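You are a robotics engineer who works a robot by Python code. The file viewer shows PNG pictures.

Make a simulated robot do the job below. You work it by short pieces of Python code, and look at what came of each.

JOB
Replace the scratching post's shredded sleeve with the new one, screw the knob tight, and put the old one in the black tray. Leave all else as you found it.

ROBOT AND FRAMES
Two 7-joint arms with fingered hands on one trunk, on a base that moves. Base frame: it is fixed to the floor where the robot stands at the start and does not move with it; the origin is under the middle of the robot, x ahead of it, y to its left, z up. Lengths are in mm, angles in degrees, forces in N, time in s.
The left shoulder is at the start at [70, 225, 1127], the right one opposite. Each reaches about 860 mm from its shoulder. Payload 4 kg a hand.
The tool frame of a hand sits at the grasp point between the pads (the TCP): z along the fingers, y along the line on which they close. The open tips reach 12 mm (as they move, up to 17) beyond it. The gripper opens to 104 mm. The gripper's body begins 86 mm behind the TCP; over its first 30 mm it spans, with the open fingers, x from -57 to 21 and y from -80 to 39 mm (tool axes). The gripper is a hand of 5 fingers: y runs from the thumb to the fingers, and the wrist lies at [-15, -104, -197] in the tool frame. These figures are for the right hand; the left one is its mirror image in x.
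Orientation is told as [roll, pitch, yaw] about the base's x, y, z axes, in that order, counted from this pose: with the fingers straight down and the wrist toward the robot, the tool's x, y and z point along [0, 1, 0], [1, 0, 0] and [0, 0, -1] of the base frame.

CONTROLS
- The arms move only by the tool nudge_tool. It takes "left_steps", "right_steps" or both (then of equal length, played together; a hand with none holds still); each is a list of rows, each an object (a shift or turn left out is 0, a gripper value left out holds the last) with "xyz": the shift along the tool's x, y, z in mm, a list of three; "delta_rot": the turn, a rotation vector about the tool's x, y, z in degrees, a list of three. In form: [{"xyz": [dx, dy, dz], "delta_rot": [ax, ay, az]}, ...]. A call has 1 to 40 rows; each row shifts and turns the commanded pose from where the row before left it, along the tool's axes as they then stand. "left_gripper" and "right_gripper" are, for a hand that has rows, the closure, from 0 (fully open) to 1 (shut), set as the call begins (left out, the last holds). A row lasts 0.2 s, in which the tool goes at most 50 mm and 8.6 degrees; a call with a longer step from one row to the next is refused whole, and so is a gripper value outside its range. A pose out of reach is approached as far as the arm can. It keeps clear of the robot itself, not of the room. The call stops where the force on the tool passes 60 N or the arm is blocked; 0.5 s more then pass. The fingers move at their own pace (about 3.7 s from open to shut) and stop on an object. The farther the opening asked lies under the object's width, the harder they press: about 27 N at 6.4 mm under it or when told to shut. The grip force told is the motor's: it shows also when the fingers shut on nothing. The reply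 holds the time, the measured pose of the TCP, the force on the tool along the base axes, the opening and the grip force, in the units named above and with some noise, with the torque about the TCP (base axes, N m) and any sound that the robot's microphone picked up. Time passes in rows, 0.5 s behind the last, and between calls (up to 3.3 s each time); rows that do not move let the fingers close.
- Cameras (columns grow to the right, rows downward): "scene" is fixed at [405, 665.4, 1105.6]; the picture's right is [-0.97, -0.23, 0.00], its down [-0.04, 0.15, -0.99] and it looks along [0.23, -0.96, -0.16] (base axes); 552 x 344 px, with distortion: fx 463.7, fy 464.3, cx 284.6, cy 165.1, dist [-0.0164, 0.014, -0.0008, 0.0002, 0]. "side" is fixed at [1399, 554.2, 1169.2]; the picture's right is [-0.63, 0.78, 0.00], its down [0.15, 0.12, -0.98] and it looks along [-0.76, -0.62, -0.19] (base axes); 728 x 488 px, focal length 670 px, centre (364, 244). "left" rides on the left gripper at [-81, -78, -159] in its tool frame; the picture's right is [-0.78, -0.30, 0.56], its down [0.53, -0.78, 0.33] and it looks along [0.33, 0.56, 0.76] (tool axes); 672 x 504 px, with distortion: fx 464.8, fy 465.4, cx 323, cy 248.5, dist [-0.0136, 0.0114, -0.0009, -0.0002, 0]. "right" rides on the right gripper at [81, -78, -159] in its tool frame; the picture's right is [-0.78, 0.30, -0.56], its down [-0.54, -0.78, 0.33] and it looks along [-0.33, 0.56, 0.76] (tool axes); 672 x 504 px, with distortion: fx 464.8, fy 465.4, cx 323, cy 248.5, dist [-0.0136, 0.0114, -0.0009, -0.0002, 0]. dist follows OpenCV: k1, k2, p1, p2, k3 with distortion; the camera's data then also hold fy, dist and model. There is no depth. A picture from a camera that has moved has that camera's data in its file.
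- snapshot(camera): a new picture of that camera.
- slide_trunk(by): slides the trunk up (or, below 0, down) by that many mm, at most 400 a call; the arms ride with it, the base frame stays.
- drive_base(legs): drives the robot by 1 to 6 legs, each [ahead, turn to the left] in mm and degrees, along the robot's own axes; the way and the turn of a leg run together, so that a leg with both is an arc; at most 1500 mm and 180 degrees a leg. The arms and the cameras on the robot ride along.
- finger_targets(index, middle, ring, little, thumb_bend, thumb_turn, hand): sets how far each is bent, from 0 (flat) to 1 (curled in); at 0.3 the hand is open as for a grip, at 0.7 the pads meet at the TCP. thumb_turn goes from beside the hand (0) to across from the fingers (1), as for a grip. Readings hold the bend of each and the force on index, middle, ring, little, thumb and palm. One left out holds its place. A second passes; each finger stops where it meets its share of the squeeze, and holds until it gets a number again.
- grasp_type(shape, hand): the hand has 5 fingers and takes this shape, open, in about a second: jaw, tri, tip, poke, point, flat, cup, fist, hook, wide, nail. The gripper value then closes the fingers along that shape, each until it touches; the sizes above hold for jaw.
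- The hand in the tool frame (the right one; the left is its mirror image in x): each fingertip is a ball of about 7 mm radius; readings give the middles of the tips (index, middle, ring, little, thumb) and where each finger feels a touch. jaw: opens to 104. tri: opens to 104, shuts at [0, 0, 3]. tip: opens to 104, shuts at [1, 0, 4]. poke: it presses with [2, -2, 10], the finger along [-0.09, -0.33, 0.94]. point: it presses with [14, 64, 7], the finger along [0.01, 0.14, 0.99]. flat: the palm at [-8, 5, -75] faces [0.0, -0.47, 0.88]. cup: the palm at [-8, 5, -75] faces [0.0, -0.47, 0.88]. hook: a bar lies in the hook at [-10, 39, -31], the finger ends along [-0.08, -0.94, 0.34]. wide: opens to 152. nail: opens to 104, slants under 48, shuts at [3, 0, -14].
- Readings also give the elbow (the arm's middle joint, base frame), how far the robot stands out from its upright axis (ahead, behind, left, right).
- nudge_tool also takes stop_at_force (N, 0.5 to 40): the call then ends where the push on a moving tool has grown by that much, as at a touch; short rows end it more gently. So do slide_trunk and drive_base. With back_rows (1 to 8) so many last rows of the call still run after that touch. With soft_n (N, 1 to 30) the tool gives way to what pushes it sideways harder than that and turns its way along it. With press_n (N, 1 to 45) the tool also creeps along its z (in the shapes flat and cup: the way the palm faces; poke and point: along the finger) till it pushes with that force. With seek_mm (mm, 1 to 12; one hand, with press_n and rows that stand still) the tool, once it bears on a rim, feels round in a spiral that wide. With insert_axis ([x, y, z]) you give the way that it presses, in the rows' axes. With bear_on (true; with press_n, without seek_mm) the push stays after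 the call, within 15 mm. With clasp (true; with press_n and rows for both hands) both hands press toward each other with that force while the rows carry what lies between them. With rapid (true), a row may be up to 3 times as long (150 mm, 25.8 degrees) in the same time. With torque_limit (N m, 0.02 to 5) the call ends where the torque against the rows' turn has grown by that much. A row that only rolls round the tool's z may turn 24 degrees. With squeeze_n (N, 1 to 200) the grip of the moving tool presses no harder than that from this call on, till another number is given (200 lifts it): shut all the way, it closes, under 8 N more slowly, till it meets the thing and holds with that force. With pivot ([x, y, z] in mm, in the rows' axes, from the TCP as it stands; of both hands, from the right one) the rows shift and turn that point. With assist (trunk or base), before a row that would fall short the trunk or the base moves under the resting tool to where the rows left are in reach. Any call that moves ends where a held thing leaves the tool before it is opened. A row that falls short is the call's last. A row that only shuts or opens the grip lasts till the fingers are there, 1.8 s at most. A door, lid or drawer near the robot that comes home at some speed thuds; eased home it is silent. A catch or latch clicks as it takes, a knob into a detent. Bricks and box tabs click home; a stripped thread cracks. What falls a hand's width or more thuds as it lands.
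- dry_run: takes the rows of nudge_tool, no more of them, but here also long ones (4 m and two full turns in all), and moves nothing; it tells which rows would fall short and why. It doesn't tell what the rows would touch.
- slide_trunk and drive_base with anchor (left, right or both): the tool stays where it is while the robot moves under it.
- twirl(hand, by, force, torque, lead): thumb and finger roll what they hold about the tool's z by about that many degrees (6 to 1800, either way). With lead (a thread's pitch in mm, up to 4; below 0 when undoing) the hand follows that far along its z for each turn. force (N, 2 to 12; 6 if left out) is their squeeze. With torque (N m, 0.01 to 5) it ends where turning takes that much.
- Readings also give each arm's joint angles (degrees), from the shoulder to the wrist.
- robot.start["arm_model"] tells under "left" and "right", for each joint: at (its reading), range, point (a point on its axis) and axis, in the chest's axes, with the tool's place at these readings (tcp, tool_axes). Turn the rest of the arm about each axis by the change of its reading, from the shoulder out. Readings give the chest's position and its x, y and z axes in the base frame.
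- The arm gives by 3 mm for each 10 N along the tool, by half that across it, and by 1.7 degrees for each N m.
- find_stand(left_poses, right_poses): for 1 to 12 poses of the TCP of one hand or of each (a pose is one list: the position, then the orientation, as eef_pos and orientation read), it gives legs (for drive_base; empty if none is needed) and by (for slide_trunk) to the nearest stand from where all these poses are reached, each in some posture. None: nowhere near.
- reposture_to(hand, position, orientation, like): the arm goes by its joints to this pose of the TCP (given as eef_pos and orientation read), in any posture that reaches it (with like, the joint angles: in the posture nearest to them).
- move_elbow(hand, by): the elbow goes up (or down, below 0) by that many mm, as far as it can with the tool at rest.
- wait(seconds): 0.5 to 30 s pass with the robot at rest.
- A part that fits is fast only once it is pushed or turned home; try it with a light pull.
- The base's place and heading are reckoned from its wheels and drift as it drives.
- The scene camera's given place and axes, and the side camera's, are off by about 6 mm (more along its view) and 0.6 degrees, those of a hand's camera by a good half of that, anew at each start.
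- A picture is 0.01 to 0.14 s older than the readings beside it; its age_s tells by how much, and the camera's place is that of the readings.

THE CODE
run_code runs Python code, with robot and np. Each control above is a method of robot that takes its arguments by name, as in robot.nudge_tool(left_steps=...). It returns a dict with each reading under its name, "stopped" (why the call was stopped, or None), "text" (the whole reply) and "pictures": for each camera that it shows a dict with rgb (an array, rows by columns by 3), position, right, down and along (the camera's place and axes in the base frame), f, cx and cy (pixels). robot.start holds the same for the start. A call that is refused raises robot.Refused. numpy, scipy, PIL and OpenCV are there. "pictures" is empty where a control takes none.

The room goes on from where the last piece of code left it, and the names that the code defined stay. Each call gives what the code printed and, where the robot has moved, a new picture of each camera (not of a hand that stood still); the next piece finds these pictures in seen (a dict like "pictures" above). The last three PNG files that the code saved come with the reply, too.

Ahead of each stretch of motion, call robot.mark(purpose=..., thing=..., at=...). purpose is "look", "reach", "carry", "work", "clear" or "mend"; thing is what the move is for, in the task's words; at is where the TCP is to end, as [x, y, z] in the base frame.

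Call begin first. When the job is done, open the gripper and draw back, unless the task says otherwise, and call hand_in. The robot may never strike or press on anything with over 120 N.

Request:
begin()

```text
The code runs in /workdir/runs/start0.
clock: 0.0
left_eef_pos: [524.5, 177.1, 1013.2]
left_orientation: [0.0, 0.0, 0.1]
left_contact_force: [-0.5, 0.1, 0.3]
left_wrist_torque: [0.02, -0.01, 0.02]
left_width: 103.7
left_gripper_force: 0.1
left_shape: jaw
left_bend: [0.3, 0.3, 0.3, 0.3, 0.3, 0.97]
left_finger forces: [0.0, 0.0, 0.0, 0.0, 0.0, 0.1]
left_fingertips: [[-6.2, 57.7, 3.4], [10.9, 59.3, 4.0], [28.4, 59.6, -0.5], [42.6, 56.5, -19.0], [-0.2, -59.4, 2.2]]
left_joint angles: [58.2, 31.4, -32.0, 118.6, 41.8, -115.2, 45.6]
left_elbow: [322.5, 388.0, 989.5]
right_eef_pos: [447.8, -244.4, 1032.9]
right_orientation: [0.0, -0.1, -0.1]
right_contact_force: [0.1, -0.1, 0.9]
right_wrist_torque: [-0.02, 0.04, 0.01]
right_width: 103.5
right_gripper_force: 0.1
right_shape: jaw
right_bend: [0.3, 0.3, 0.3, 0.3, 0.3, 0.97]
right_finger forces: [0.0, 0.0, 0.0, 0.1, 0.1, 0.0]
right_fingertips: [[6.0, 58.7, 3.1], [-10.7, 59.0, 3.8], [-27.2, 58.8, -0.4], [-42.7, 57.3, -18.9], [0.4, -59.3, 1.5]]
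right_joint angles: [76.7, 64.5, -51.0, 132.8, 70.2, -97.2, 59.9]
right_elbow: [227.7, -517.1, 1104.9]
trunk travel left (down, up): [-622.0, 318.0]
robot x, y, heading: [1.1, 0.6, 0.0]
stands out: [601.0, 270.0, 464.0, 590.0]
chest position: [-0.8, -0.3, 1126.6]
chest axes: [[1.0, 0.0, -0.0002], [0.0, 1.0, 0.0], [0.0002, 0.0, 1.0]]
at 0 s; pictures: scene, right, left, side
```

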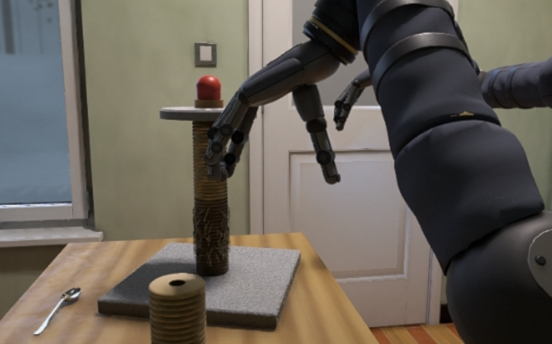

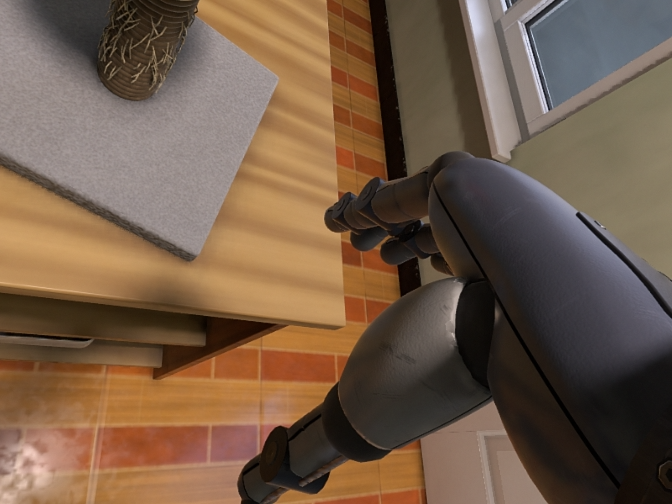

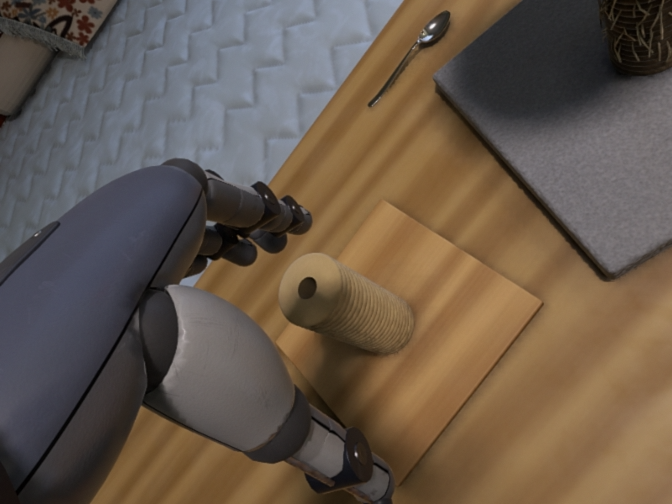

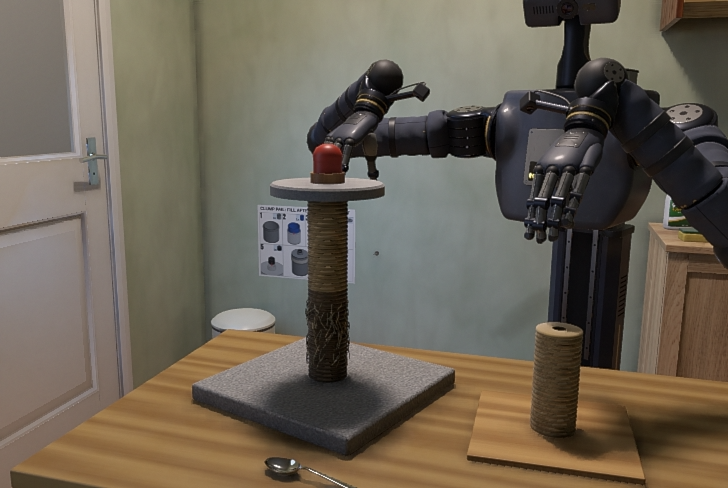

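```python
from PIL import Image
import cv2, json
print(robot.start.keys())
P=robot.start['pictures']
for k,v in P.items():
    print(k,{a:(b if a!='rgb' else b.shape) for a,b in v.items()})
def crop(p,box,s,name):
    im=Image.fromarray(p['rgb']).crop(box)
    im=im.resize((int(im.width*s),int(im.height*s)),Image.LANCZOS); im.save(name)
crop(P['side'],(180,120,480,480),4,'a.png')
crop(P['scene'],(80,50,320,344),4,'b.png')
print(robot.start['arm_model'])
```

```text
dict_keys(['stopped', 'text', 'clock', 'left_eef_pos', 'left_orientation', 'left_contact_force', 'left_wrist_torque', 'left_width', 'left_gripper_force', 'left_shape', 'left_bend', 'left_finger forces', 'left_fingertips', 'left_joint angles', 'left_elbow', 'right_eef_pos', 'right_orientation', 'right_contact_force', 'right_wrist_torque', 'right_width', 'right_gripper_force', 'right_shape', 'right_bend', 'right_finger forces', 'right_fingertips', 'right_joint angles', 'right_elbow', 'trunk travel left (down, up)', 'robot x, y, heading', 'stands out', 'chest position', 'chest axes', 'pictures', 'arm_model'])
scene {'position': array([ 405. ,  665.4, 1105.6]), 'right': array([-0.9724, -0.2333,  0.    ]), 'down': array([-0.0372,  0.155 , -0.9872]), 'along': array([ 0.2303, -0.96  , -0.1594]), 'f': 463.7, 'cx': 284.6, 'cy': 165.1, 'fy': 464.3, 'dist': array([-0.0164,  0.014 , -0.0008,  0.0002,  0.    ]), 'model': 'radial', 'age_s': 0.101, 'rgb': (344, 552, 3)}
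right {'position': array([ 369.9, -162.4, 1194.3]), 'right': array([ 0.2957, -0.7761,  0.5568]), 'down': array([-0.7774, -0.5343, -0.3319]), 'along': array([ 0.5552, -0.3348, -0.7614]), 'f': 464.8, 'cx': 323.0, 'cy': 248.5, 'fy': 465.4, 'dist': array([-0.0136,  0.0114, -0.0009, -0.0002,  0.    ]), 'model': 'radial', 'age_s': 0.096, 'rgb': (504, 672, 3)}
left {'position': array([ 445.7,   95.6, 1171.7]), 'right': array([-0.2961, -0.7759, -0.5572]), 'down': array([-0.7773,  0.5347, -0.3316]), 'along': array([ 0.5551,  0.3349, -0.7614]), 'f': 464.8, 'cx': 323.0, 'cy': 248.5, 'fy': 465.4, 'dist': array([-0.0136,  0.0114, -0.0009, -0.0002,  0.    ]), 'model': 'radial', 'age_s': 0.099, 'rgb': (504, 672, 3)}
side {'position': array([1399. ,  554.2, 1169.2]), 'right': array([-0.6277,  0.7784,  0.    ]), 'down': array([ 0.1501,  0.121 , -0.9812]), 'along': array([-0.7638, -0.6159, -0.1928]), 'f': 670.4, 'cx': 364.0, 'cy': 244.0, 'age_s': 0.095, 'rgb': (488, 728, 3)}
{'left': {'at': [58.19, 31.41, -31.96, 118.65, 41.82, -115.16, 45.58], 'range': [[-66.0, 170.0], [-23.0, 147.0], [-147.0, 147.0], [2.0, 144.0], [-164.0, 164.0], [-115.0, 115.0], [-172.0, 172.0]], 'point': [[69.8, 155.1, 0.1], [69.8, 225.1, 0.1], [141.6, 276.6, -44.5], [322.8, 388.0, -136.9], [366.9, 328.7, -67.7], [419.7, 192.4, 84.2], [452.8, 192.4, 40.3]], 'axis': [[0.0, -1.0, 0.0], [0.527, 0.0, 0.8499], [-0.7254, -0.5211, 0.4498], [0.0967, -0.7241, -0.6829], [-0.2504, 0.6463, -0.7208], [-0.5702, -0.7001, -0.4297], [-0.6017, -0.0001, 0.7987]], 'slides': [False, False, False, False, False, False, False], 'tcp': [524.1, 177.4, -113.0], 'tool_axes': [[-0.0003, 1.0, 0.0], [1.0, 0.0003, -0.0001], [-0.0001, 0.0, -1.0]]}, 'right': {'at': [76.72, 64.49, -51.0, 132.76, 70.16, -97.18, 59.94], 'range': [[-66.0, 170.0], [-23.0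, 147.0], [-147.0, 147.0], [2.0, 144.0], [-164.0, 164.0], [-115.0, 115.0], [-172.0, 172.0]], 'point': [[69.8, -154.9, 0.1], [69.8, -224.9, 0.1], [111.3, -314.3, -9.7], [224.7, -516.1, -23.5], [274.1, -439.6, 20.7], [342.1, -258.6, 104.8], [375.2, -258.7, 60.8]], 'axis': [[0.0, -1.0, 0.0], [-0.2295, 0.0, -0.9733], [0.4192, -0.9025, -0.0988], [-0.3744, -0.271, 0.8868], [0.3227, 0.8585, 0.3986], [0.6906, -0.5015, 0.5211], [0.6018, -0.0009, -0.7986]], 'slides': [False, False, False, False, False, False, False], 'tcp': [446.6, -243.8, -92.5], 'tool_axes': [[0.0012, 1.0, -0.0003], [1.0, -0.0012, 0.0], [0.0, -0.0003, -1.0]]}}
at 0 s; pictures: a.png, b.png
```

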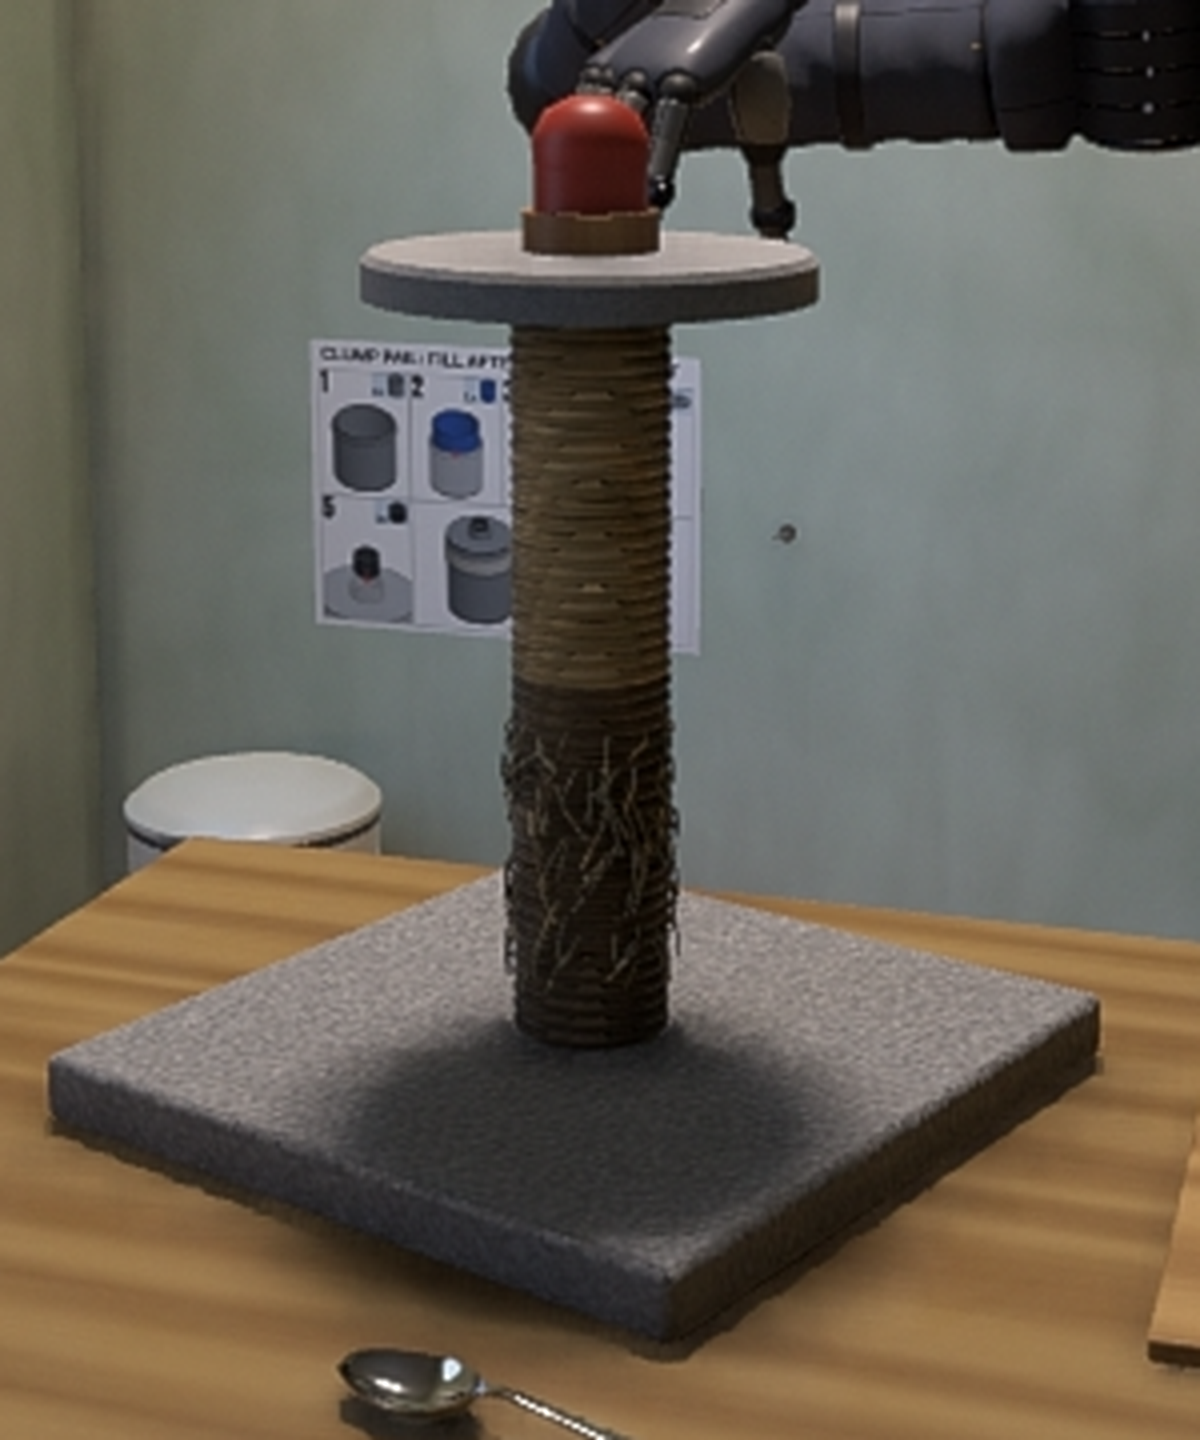

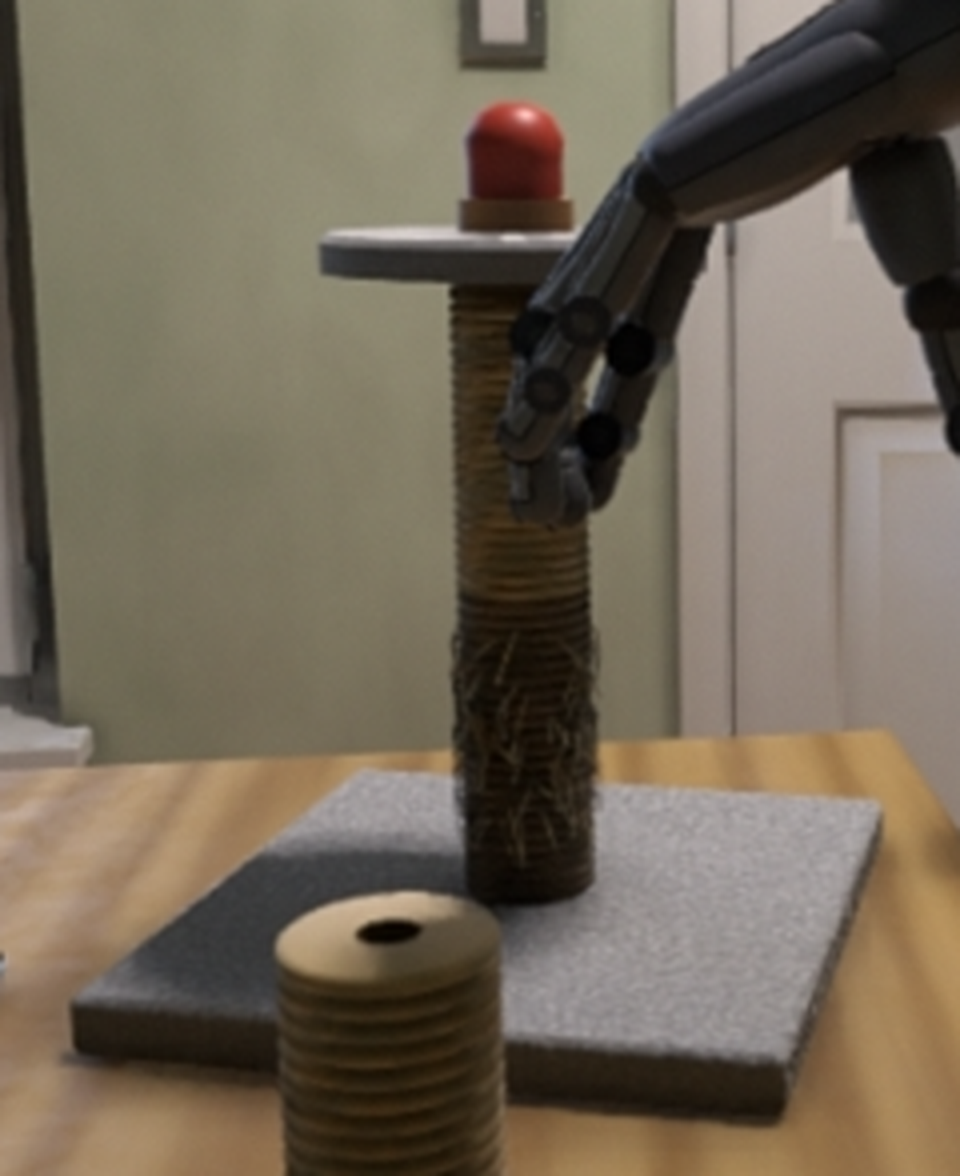

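```python
from scipy.spatial.transform import Rotation as Rot
from scipy.optimize import least_squares
np.set_printoptions(precision=1,suppress=True)
def Kof(p):
    return np.array([[p['f'],0,p['cx']],[0,p.get('fy',p['f']),p['cy']],[0,0,1.]]), np.array(p.get('dist',np.zeros(5)),float)
def Rc(p): return np.array([p['right'],p['down'],p['along']],float)
def ray(p,uv):
    K,d=Kof(p)
    x=cv2.undistortPoints(np.array([[uv]],float),K,d)[0,0]
    v=Rc(p).T@np.array([x[0],x[1],1.]); return np.array(p['position'],float), v/np.linalg.norm(v)
def proj(p,X):
    K,d=Kof(p); X=np.atleast_2d(np.array(X,float))
    Y=(X-np.array(p['position']))@Rc(p).T
    return cv2.projectPoints(Y,np.zeros(3),np.zeros(3),K,d)[0][:,0,:].squeeze()
def tri(*obs):
    A=np.zeros((3,3));b=np.zeros(3);rs=[]
    for p,uv in obs:
        o,v=ray(p,uv);M=np.eye(3)-np.outer(v,v);A+=M;b+=M@o;rs.append((o,M))
    X=np.linalg.solve(A,b)
    return X,[round(float(np.linalg.norm(M@(X-o))),1) for o,M in rs]
def onz(p,uv,z):
    o,v=ray(p,uv);return o+v*(z-o[2])/v[2]
S,C,L,Rr=P['side'],P['scene'],P['left'],P['right']
print('knob top',tri((S,(180+590/4-.5,120+96/4-.5)),(C,(80+515/4-.5,50+102/4-.5))))
print('disc top',tri((S,(180+590/4-.5,120+255/4-.5)),(C,(80+517/4-.5,50+238/4-.5))))
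print('new top',tri((S,(559,328)),(C,(177,282.5)),(L,(307,288))))
print('base corner near(+x,+y)',tri((S,(180+672/4,120+1282/4)),(C,(80+73/4,50+1000/4)),(L,(435,76))))
print('base corner (-x,+y)',tri((S,(180+1098/4,120+998/4)),(C,(80+787/4,50+1063/4)),(L,(609,273))))
print('base corner (+x,-y)',tri((S,(180+50/4,120+1060/4)),(C,(80+362/4,50+770/4)),(Rr,(278,77))))
print('base corner (-x,-y)',tri((C,(80+880/4,50+802/4)),(Rr,(197,254))))
print('table corner',tri((S,(180+190/4,120+838/4)),(C,(80+888/4,50+731/4)),(Rr,(345,322))))
print('spoon',tri((S,(282,465)),(C,(72,293)),(L,(435,28))))
crop(L,(230,170,560,500),3,'a.png')
crop(S,(440,290,728,488),4,'b.png')
crop(Rr,(0,0,350,400),3,'c.png')
```

```text
knob top (array([ 710.7,  -65.7, 1128.9]), [1.5, 1.5])
disc top (array([ 711.4,  -65.9, 1073.7]), [0.7, 0.7])
new top (array([622.1, 239.6, 903.7]), [1.3, 2.5, 2.8])
base corner near(+x,+y) (array([838.3,  74.4, 784. ]), [3.0, 6.0, 5.9])
base corner (-x,+y) (array([561.3,  55.9, 783.5]), [1.2, 1.9, 1.3])
base corner (+x,-y) (array([ 855.9, -197.7,  786.3]), [3.1, 5.1, 5.0])
base corner (-x,-y) (array([ 582.7, -221.3,  782.2]), [3.0, 3.0])
table corner (array([ 616.1, -410.9,  762.9]), [2.5, 3.7, 2.2])
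spoon (array([912.9,  40.9, 772.4]), [2.5, 5.6, 5.3])
at 0 s; pictures: a.png, b.png, c.png
```

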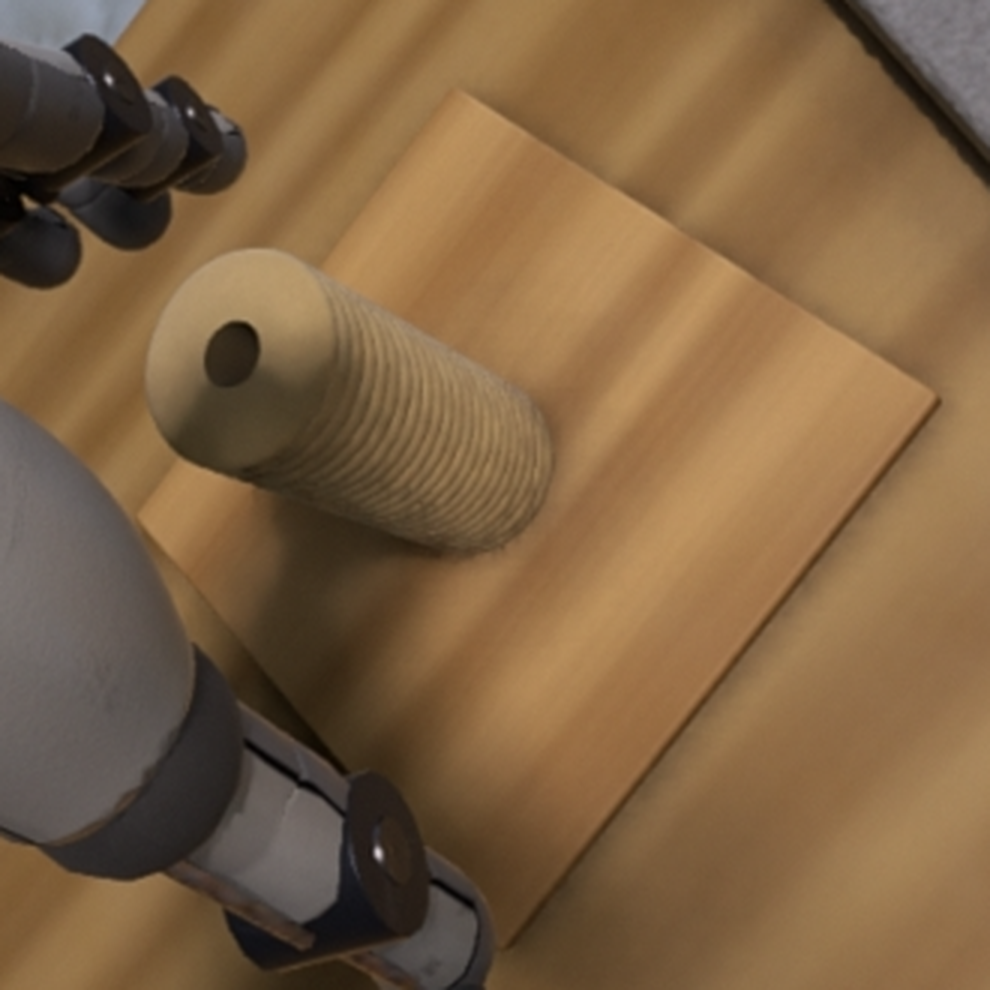

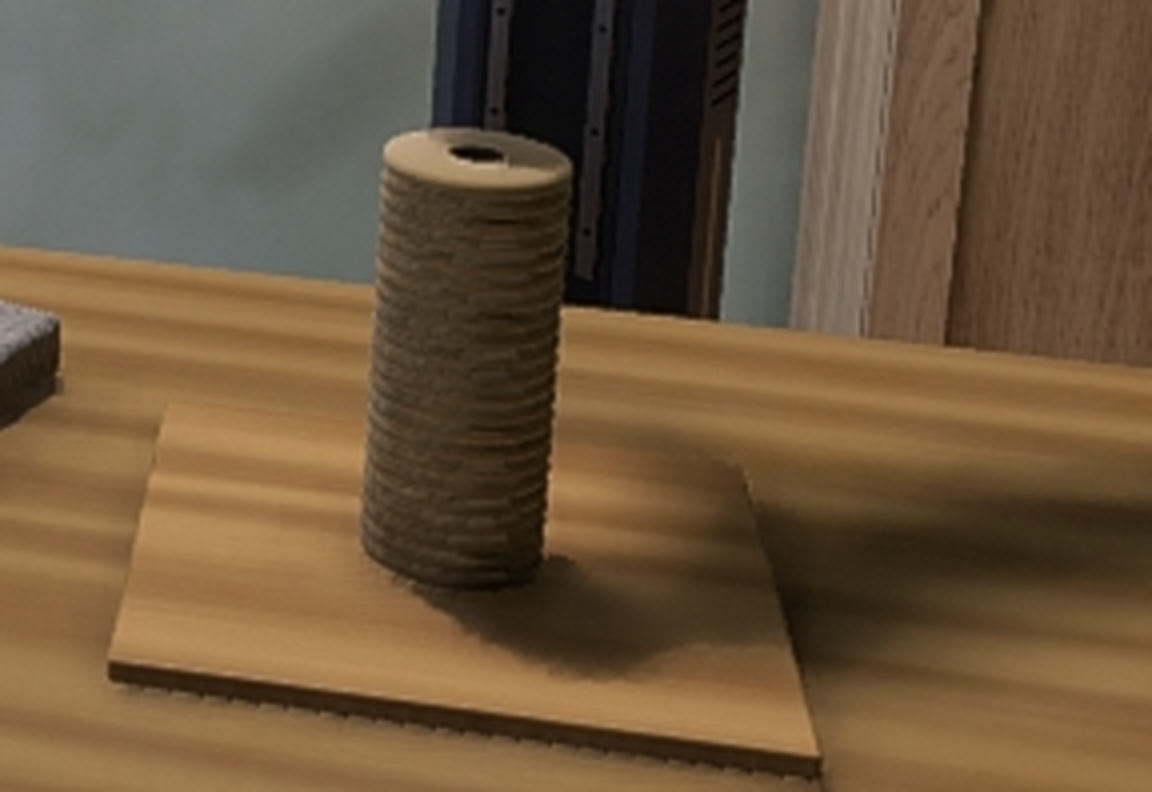

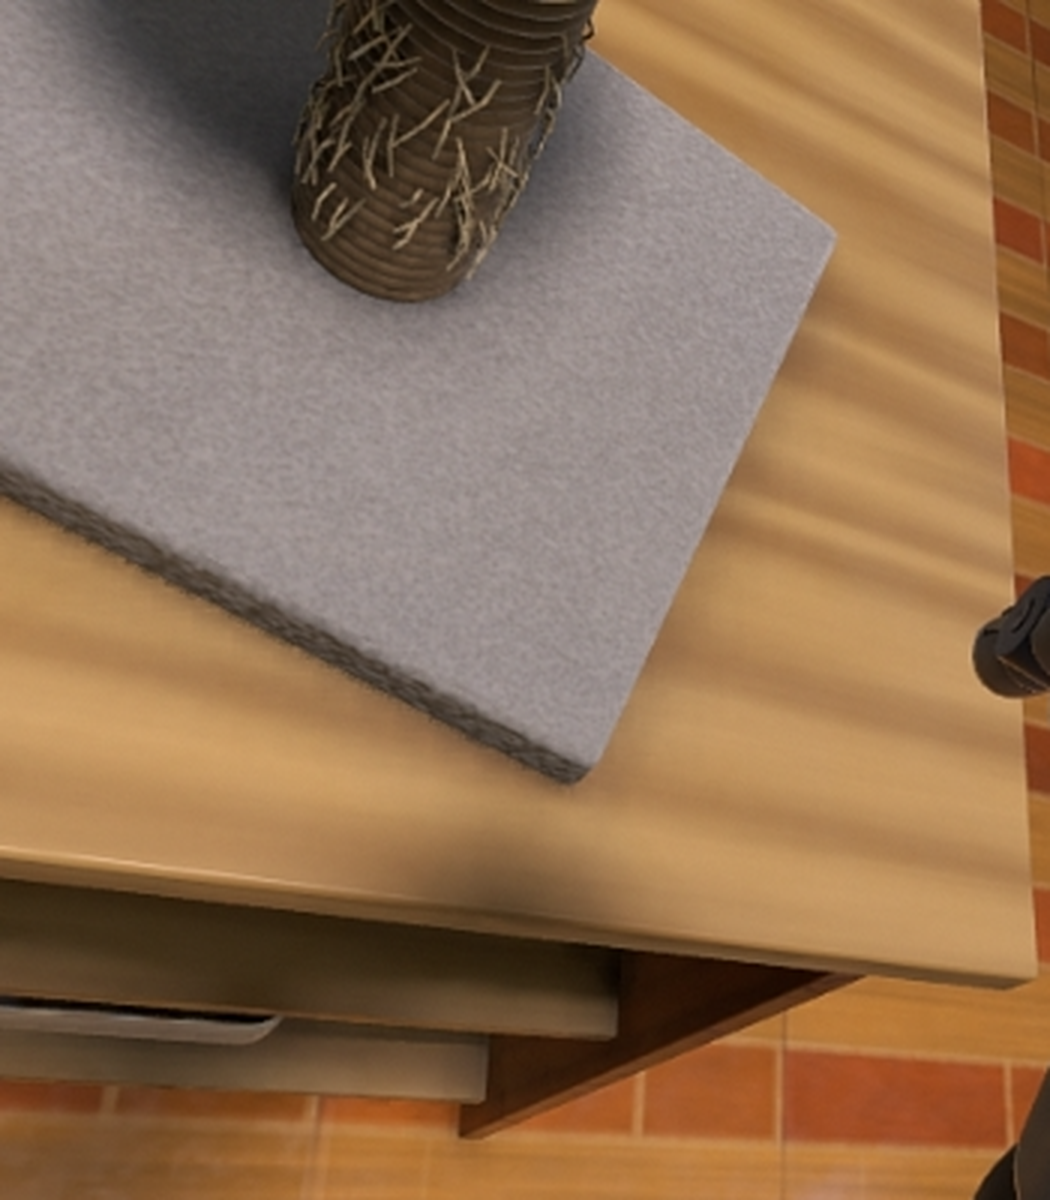

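```python
def cropg(p,box,s,name,g=0.6):
    a=(255*(p['rgb']/255.)**g).astype(np.uint8)
    im=Image.fromarray(a).crop(box)
    im=im.resize((int(im.width*s),int(im.height*s)),Image.LANCZOS); im.save(name)
cropg(Rr,(0,270,260,420),5,'a.png')
cropg(S,(0,0,728,488),2,'b.png',0.8)
cropg(L,(0,0,672,504),2,'c.png',0.7)
for uv in [(0,284),(345,322),(326,0)]: print('R table',onz(Rr,uv,762))
for uv in [(403,0),(268,183)]: print('L table',onz(L,uv,762))
for uv in [(10,472),(227,329),(728,381),(728,488),(364,488)]: print('S table',onz(S,uv,762))
for uv in [(383,200),(543,303),(398,485),(276,343)]: print('L board',onz(L,uv,768))
for uv in [(481,391),(625,405),(645,480),(467,455)]: print('S board',onz(S,uv,768))
```

```text
R table [ 476.2 -101.6  762. ]
R table [ 614.9 -412.7  762. ]
R table [1094.7 -202.7  762. ]
L table [999.7  44.4 762. ]
L table [887.4 317.5 762. ]
S table [1104.1 -208.2  762. ]
S table [ 607.6 -420.9  762. ]
S table [287.1 379.7 762. ]
S table [621.5 443.7 762. ]
S table [873.9 130.8 762. ]
L board [747.9 186.1 768. ]
L board [568.2 106.8 768. ]
L board [489.3 286.2 768. ]
L board [668.9 368.5 768. ]
S board [572.5 108.2 768. ]
S board [488.7 288.4 768. ]
S board [672.9 370.1 768. ]
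S board [748.8 187.7 768. ]
at 0 s; pictures: a.png, b.png, c.png
```

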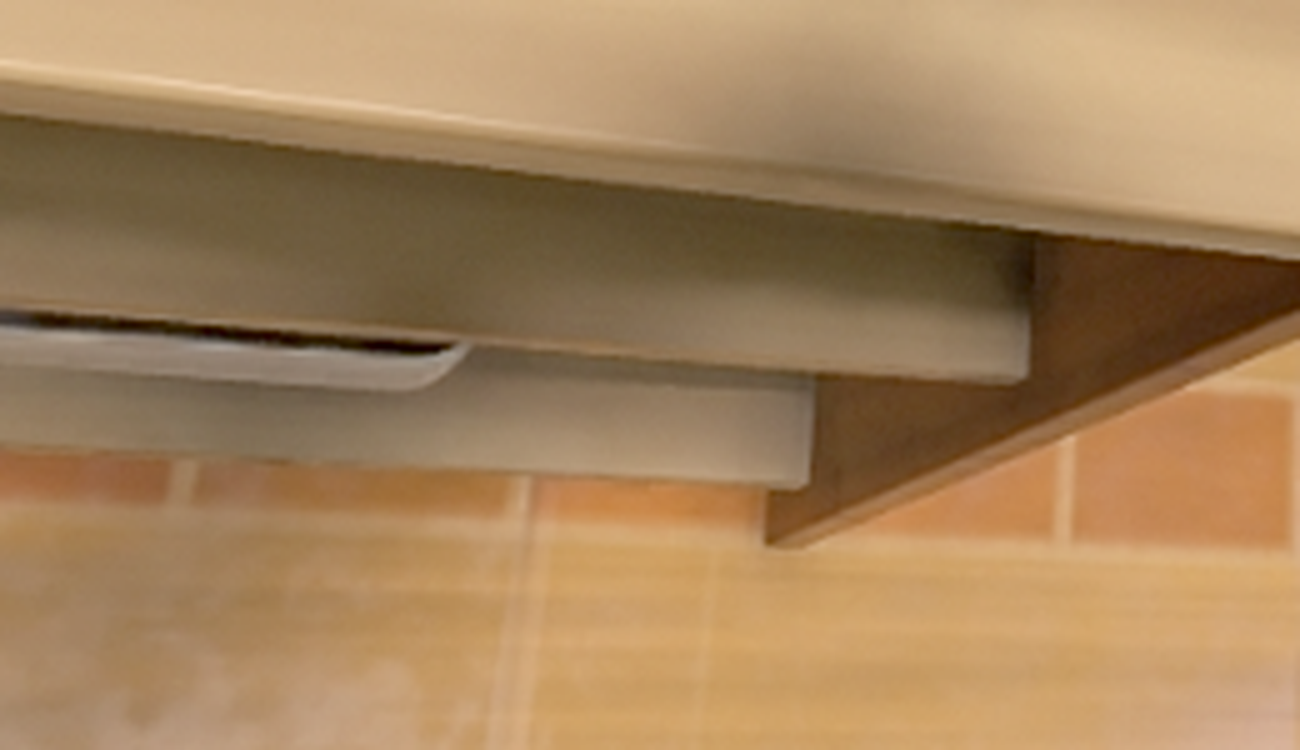

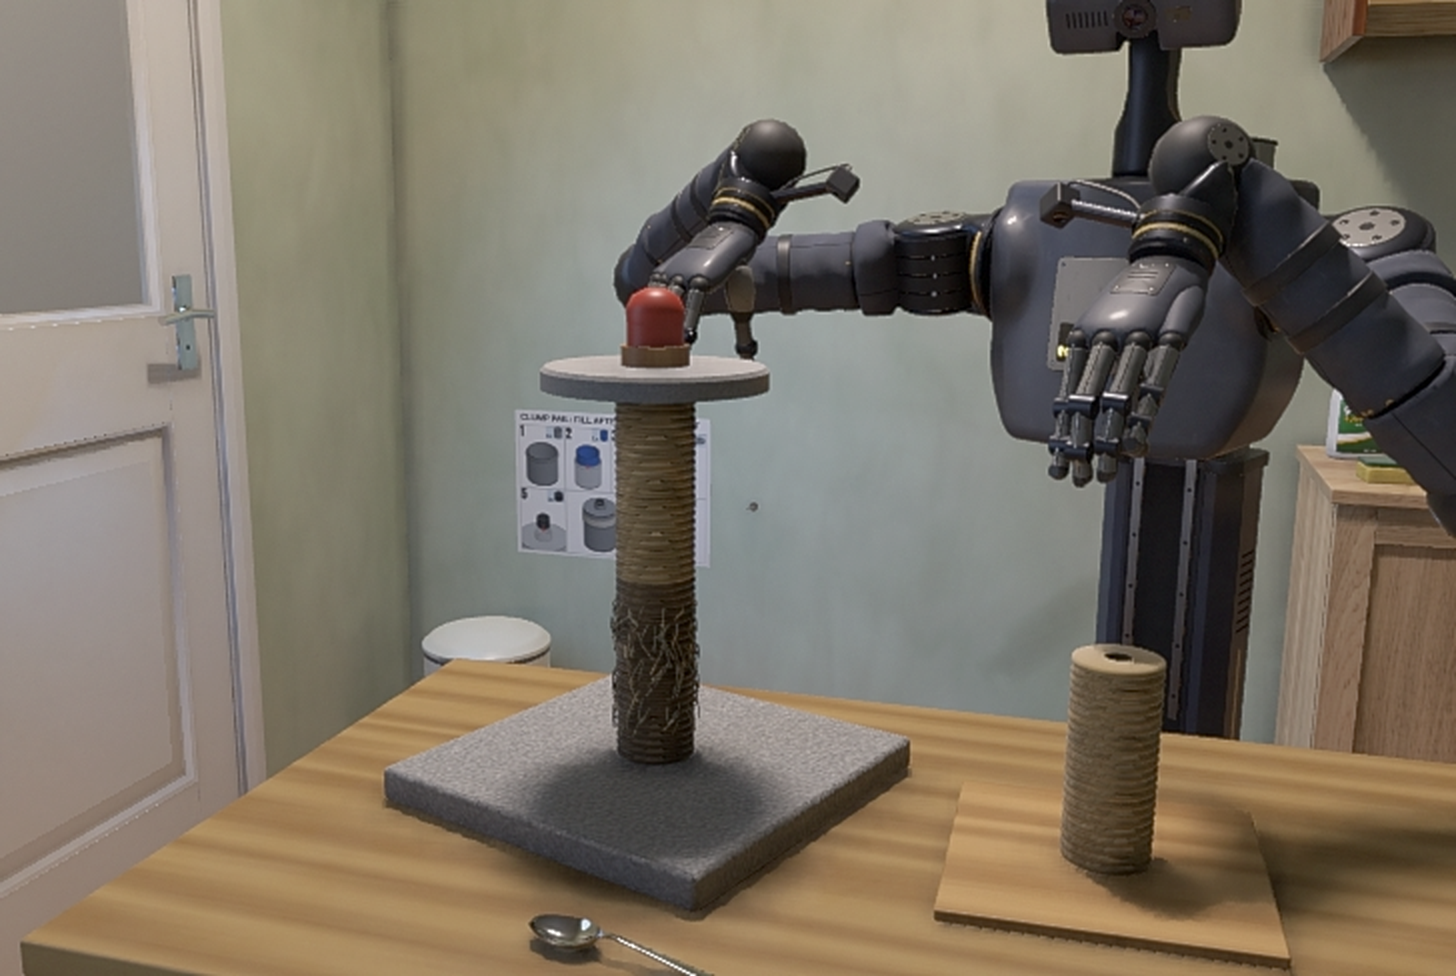

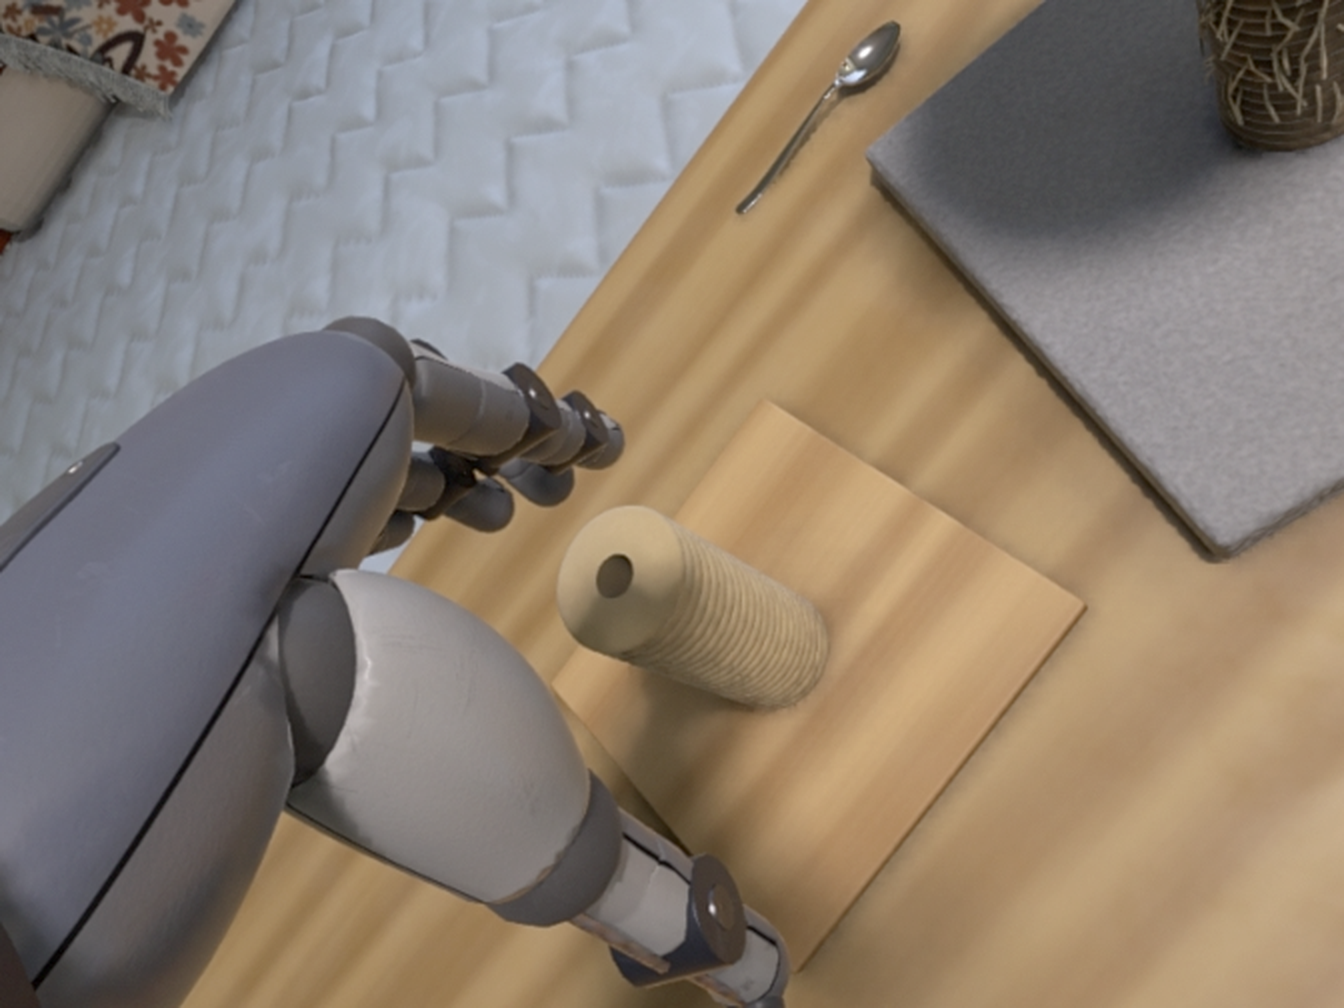

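```python
R0=np.array([[0,1,0],[1,0,0],[0,0,-1.]]).T
def o2R(o): return Rot.from_euler('xyz',o,degrees=True).as_matrix()@R0
def R2o(R): return Rot.from_matrix(R@R0.T).as_euler('xyz',degrees=True)
def Rz(a): return Rot.from_euler('z',a,degrees=True).as_matrix()
def Rdown(yaw): return Rz(yaw)@R0
def Rside(hand,yaw,tilt=0):
    # tool z points along yaw, tilted down by tilt; index finger up
    a,t=np.radians([yaw,tilt]); z=np.array([np.cos(a)*np.cos(t),np.sin(a)*np.cos(t),-np.sin(t)])
    y=np.array([-np.sin(a),np.cos(a),0])*(1 if hand=='left' else -1)
    return np.array([np.cross(y,z),y,z]).T
AM=robot.start['arm_model']
def fk(hand,q,full=False):
    m=AM[hand];R=np.eye(3);t=np.zeros(3);pts=[]
    for i in range(7):
        a=np.array(m['axis'][i]);a=a/np.linalg.norm(a);p=np.array(m['point'][i])
        pts.append(R@p+t)
        Ri=Rot.from_rotvec(a*np.radians(q[i]-m['at'][i])).as_matrix()
        t=t+R@(p-Ri@p);R=R@Ri
    P_=R@np.array(m['tcp'])+t;Rt=R@np.array(m['tool_axes']).T
    return (P_,Rt,np.array(pts)) if full else (P_,Rt)
def ik(hand,p,R,q0,chest=(0,0,1127),head=0):
    rg=np.array(AM[hand]['range']);p=Rz(-head)@(np.array(p,float)-np.array(chest));R=Rz(-head)@R
    q0=np.clip(q0,rg[:,0]+2.01,rg[:,1]-2.01)
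    def f(q):
        P_,Rt=fk(hand,q)
        return np.r_[P_-p,300*Rot.from_matrix(Rt@R.T).as_rotvec(),0.01*(q-q0)]
    s=least_squares(f,q0,bounds=(rg[:,0]+2,rg[:,1]-2),max_nfev=40)
    return s.x,np.linalg.norm(s.fun[:6])
r=robot.snapshot(camera='side'); print(r['text'])
for h in (1127,1230,1330):
    print('h',h)
    q0,e=ik('right',(711,-66,1104),Rdown(30),np.array(AM['right']['at']),(0,0,h))
    for seq in (range(30,-100,-20),range(50,180,20)):
        q=q0
        for y in seq:
            q,e=ik('right',(711,-66,1104),Rdown(y),q,(0,0,h))
            print(y,q,round(e,1))
            if e>5:break
```

```text
taken
h 1127
30 [ 95.6  13.4 -61.9  52.3  71.3 -79.6   6.3] 0.0
10 [ 96.7  12.7 -65.8  56.8  61.5 -83.3  30.4] 0.0
-10 [ 98.5   8.9 -69.4  55.1  54.2 -90.2  50.3] 0.0
-30 [100.7   2.3 -72.2  46.5  49.4 -97.7  66. ] 0.0
-50 [ 103.5   -8.8  -74.5   26.8   46.3 -102.2   76.3] 0.0
-70 [ 105.9  -18.9  -80.7    7.1   49.3 -104.2   86.3] 19.8
50 [ 95.9   9.9 -56.6  40.3  80.2 -81.8 -21.2] 0.0
70 [103.8  -2.  -57.2   7.2  91.3 -87.7 -57.1] 3.7
90 [103.1  -1.6 -55.9   7.2  94.7 -95.4 -74.1] 32.2
h 1230
30 [ 83.7  17.1 -62.3  61.6  65.4 -72.9   9.7] 0.0
10 [ 84.4  15.9 -65.1  65.6  53.6 -78.1  34.6] 0.0
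-10 [ 85.8  11.9 -67.6  64.   45.2 -86.7  55.2] 0.0
-30 [ 87.5   5.7 -69.4  56.6  40.  -95.7  71.7] 0.0
-50 [  89.9   -2.9  -70.2   42.2   37.  -102.4   84.6] 0.0
-70 [ 95.8 -19.6 -73.9   7.2  39.3 -99.3  91.1] 4.3
-90 [  95.9  -19.4  -78.1    7.1   45.5 -107.4  108.2] 33.6
50 [ 83.6  14.5 -57.2  51.5  76.4 -74.6 -18.8] 0.0
70 [ 87.2   7.4 -52.8  32.2  84.5 -81.8 -49. ] 0.0
90 [ 94.4  -1.7 -57.7   7.2  95.  -89.9 -79.1] 16.9
h 1330
30 [ 74.8  18.4 -65.6  63.   61.7 -63.6  10.5] 0.0
10 [ 74.8  16.9 -67.4  66.9  47.6 -70.   37.2] 0.0
-10 [ 75.5  12.7 -68.9  65.4  38.2 -79.8  58.4] 0.0
-30 [ 76.9   6.3 -69.6  58.2  32.8 -89.7  75.2] 0.0
-50 [ 79.1  -2.2 -69.4  44.2  30.  -96.9  88.7] 0.0
-70 [ 85.9 -19.8 -69.7   7.2  31.3 -92.8  96. ] 1.7
-90 [  85.9  -19.7  -65.6    7.1   29.9 -101.2  112.3] 31.0
50 [ 74.6  15.8 -60.2  53.2  75.  -65.5 -20.7] 0.0
70 [ 77.7   8.8 -55.1  34.8  84.5 -73.9 -52.3] 0.0
90 [ 85.7  -1.8 -59.3   7.2  95.6 -83.2 -84.3] 14.3
at 0 s; pictures: none, as the robot has not moved
```

```python
from scipy.spatial.transform import Slerp
last=robot.start
CMD={}
def meas(hand,r=None):
    r=r or last
    return np.array(r[hand+'_eef_pos'],float),o2R(r[hand+'_orientation'])
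def sync(hand,r=None): CMD[hand]=meas(hand,r)
def show(r,hands=('left','right'),more=False):
    print('t',r.get('clock'),'stopped:',r['stopped'], 'chest',r.get('chest position'),{k:v for k,v in r.items() if 'sound' in k or 'heard' in k})
    for h in hands:
        if h+'_eef_pos' not in r: continue
        print(h,r[h+'_eef_pos'],r[h+'_orientation'],'F',r[h+'_contact_force'],'T',r[h+'_wrist_torque'],'w',r[h+'_width'],'g',r[h+'_gripper_force'],'ff',r[h+'_finger forces'])
        if more: print('   tips',r[h+'_fingertips'],'q',r[h+'_joint angles'],'elbow',r[h+'_elbow'])
def poses2rows(start,poses):
    p,R=start;rows=[]
    for q,Q in poses:
        rows.append({'xyz':[float(v) for v in R.T@(q-p)],'delta_rot':[float(v) for v in np.degrees(Rot.from_matrix(R.T@Q).as_rotvec())]});p,R=q,Q
    return rows
def path(start,wps,v=35,w=7,blend=40,n=None):
    # rounded polyline through waypoints, eased at both ends
    pts=[start]+[(np.array(p,float),R) for p,R in wps]
    cost=[max(np.linalg.norm(b[0]-a[0])/v,np.degrees(Rot.from_matrix(a[1].T@b[1]).magnitude())/w,1e-3) for a,b in zip(pts,pts[1:])]
    s=np.r_[0,np.cumsum(cost)];T=s[-1]
    sl=Slerp(s,Rot.from_matrix([R for _,R in pts]));PP=np.array([p for p,_ in pts])
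    lin=lambda t:np.array([np.interp(t,s,PP[:,k]) for k in range(3)])
    def pos(t):
        for i in range(1,len(s)-1):
            b=min(blend/v,cost[i-1]/2,cost[i]/2)
            if b>0 and abs(t-s[i])<b:
                u=(t-s[i]+b)/(2*b);return (1-u)**2*lin(s[i]-b)+2*u*(1-u)*PP[i]+u*u*lin(s[i]+b)
        return lin(t)
    if n is None: n=int(np.ceil(T+2)) if T>1 else 2
    wt=np.array([min(1,(i+1)/3,(n-i)/3) for i in range(n)]);
    while wt.sum()<T and n<200:
        n+=1;wt=np.array([min(1,(i+1)/3,(n-i)/3) for i in range(n)])
    ts=np.minimum(np.cumsum(wt)/wt.sum()*T,T)
    return [(pos(t),sl(t).as_matrix()) for t in ts]
def play(poses,grip={},**kw):
    global last
    a={}
    n=max(len(v) for v in poses.values())
    for h,ps in poses.items():
        ps=list(ps)+[ps[-1]]*(n-len(ps))
        a[h+'_steps']=poses2rows(CMD[h],ps)
        if grip.get(h) is not None: a[h+'_gripper']=grip[h]
    r=robot.nudge_tool(**a,**kw);last={**last,**r}
    for h,ps in poses.items():
        if r['stopped'] or any(k in kw for k in('soft_n','press_n')): sync(h,r)
        else: CMD[h]=ps[-1]
    return r
def go(hand,wps,grip=None,v=35,w=7,blend=40,n=None,**kw):
    return play({hand:path(CMD[hand],wps,v,w,blend,n)},{hand:grip},**kw)
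def dry(hand,wps):
    r=robot.dry_run(**{hand+'_steps':poses2rows(CMD[hand],[(np.array(p,float),R) for p,R in wps])});print(r['text']);return r
def snap(cam,n=1):
    ps=[robot.snapshot(camera=cam)['pictures'][cam] for _ in range(n)]
    p=dict(ps[0]);p['rgb']=np.mean([q['rgb'] for q in ps],0).round().astype(np.uint8)
    for k in('position','right','down','along'):p[k]=np.mean([q[k] for q in ps],0)
    return p
P0={c:snap(c,4) for c in('side','scene','left','right')}
robot.mark(purpose='reach',thing='knob',at=[711,-66,1104])
r=robot.slide_trunk(by=110);last={**last,**r};show(r)
r=robot.grasp_type(shape='tri',hand='right');last={**last,**r};print(r['text'])
sync('left');sync('right')
```

```text
t 1.9 stopped: None chest [-0.6, 0.1, 1237.9] {}
left [524.1, 177.1, 1121.3] [0.0, 0.0, 0.1] F [0.1, 0.5, 0.5] T [0.0, 0.0, -0.04] w 103.7 g 0.1 ff [0.0, 0.0, 0.1, 0.0, 0.1, 0.0]
right [447.0, -244.0, 1142.6] [0.0, 0.0, -0.1] F [0.9, 0.5, 0.0] T [-0.02, -0.02, -0.01] w 103.5 g 0.0 ff [0.0, 0.0, 0.1, 0.1, 0.0, 0.0]
clock: 2.8
left_eef_pos: [524.7, 177.0, 1122.6]
left_orientation: [0.0, 0.0, 0.1]
left_contact_force: [0.1, 0.5, 0.1]
left_wrist_torque: [-0.01, -0.02, 0.0]
left_width: 103.7
left_gripper_force: 0.1
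left_shape: jaw
left_bend: [0.3, 0.3, 0.3, 0.3, 0.3, 0.97]
left_finger forces: [0.0, 0.0, 0.0, 0.0, 0.0, 0.0]
left_fingertips: [[-6.2, 57.7, 3.4], [10.9, 59.3, 4.0], [28.4, 59.6, -0.5], [42.6, 56.5, -19.0], [-0.2, -59.4, 2.2]]
left_joint angles: [58.1, 31.3, -32.0, 118.7, 41.7, -115.1, 45.6]
left_elbow: [323.4, 386.1, 1097.7]
right_eef_pos: [446.6, -243.4, 1143.2]
right_orientation: [0.0, -0.1, -0.1]
right_contact_force: [-0.1, 0.3, 0.3]
right_wrist_torque: [-0.03, 0.0, 0.02]
right_width: 102.0
right_gripper_force: 0.0
right_shape: tri
right_bend: [0.31, 0.3, 0.93, 0.92, 0.3, 0.97]
right_finger forces: [0.0, 0.0, 0.0, 0.0, 0.1, 0.0]
right_fingertips: [[8.9, 57.5, 2.9], [-9.1, 60.4, 4.1], [-25.5, -7.4, -51.7], [-37.1, -7.6, -56.4], [0.4, -59.3, 1.5]]
right_joint angles: [76.4, 64.5, -50.8, 132.9, 70.0, -97.2, 60.0]
right_elbow: [223.8, -516.6, 1213.0]
trunk travel left (down, up): [-732.0, 208.0]
robot x, y, heading: [1.1, 0.6, 0.0]
stands out: [600.0, 270.0, 464.0, 591.0]
chest position: [-0.9, 0.1, 1237.9]
chest axes: [[1.0, 0.0, 0.0], [0.0, 1.0, 0.0001], [0.0, -0.0001, 1.0]]
at 3 s; pictures: scene, right, left, side
```

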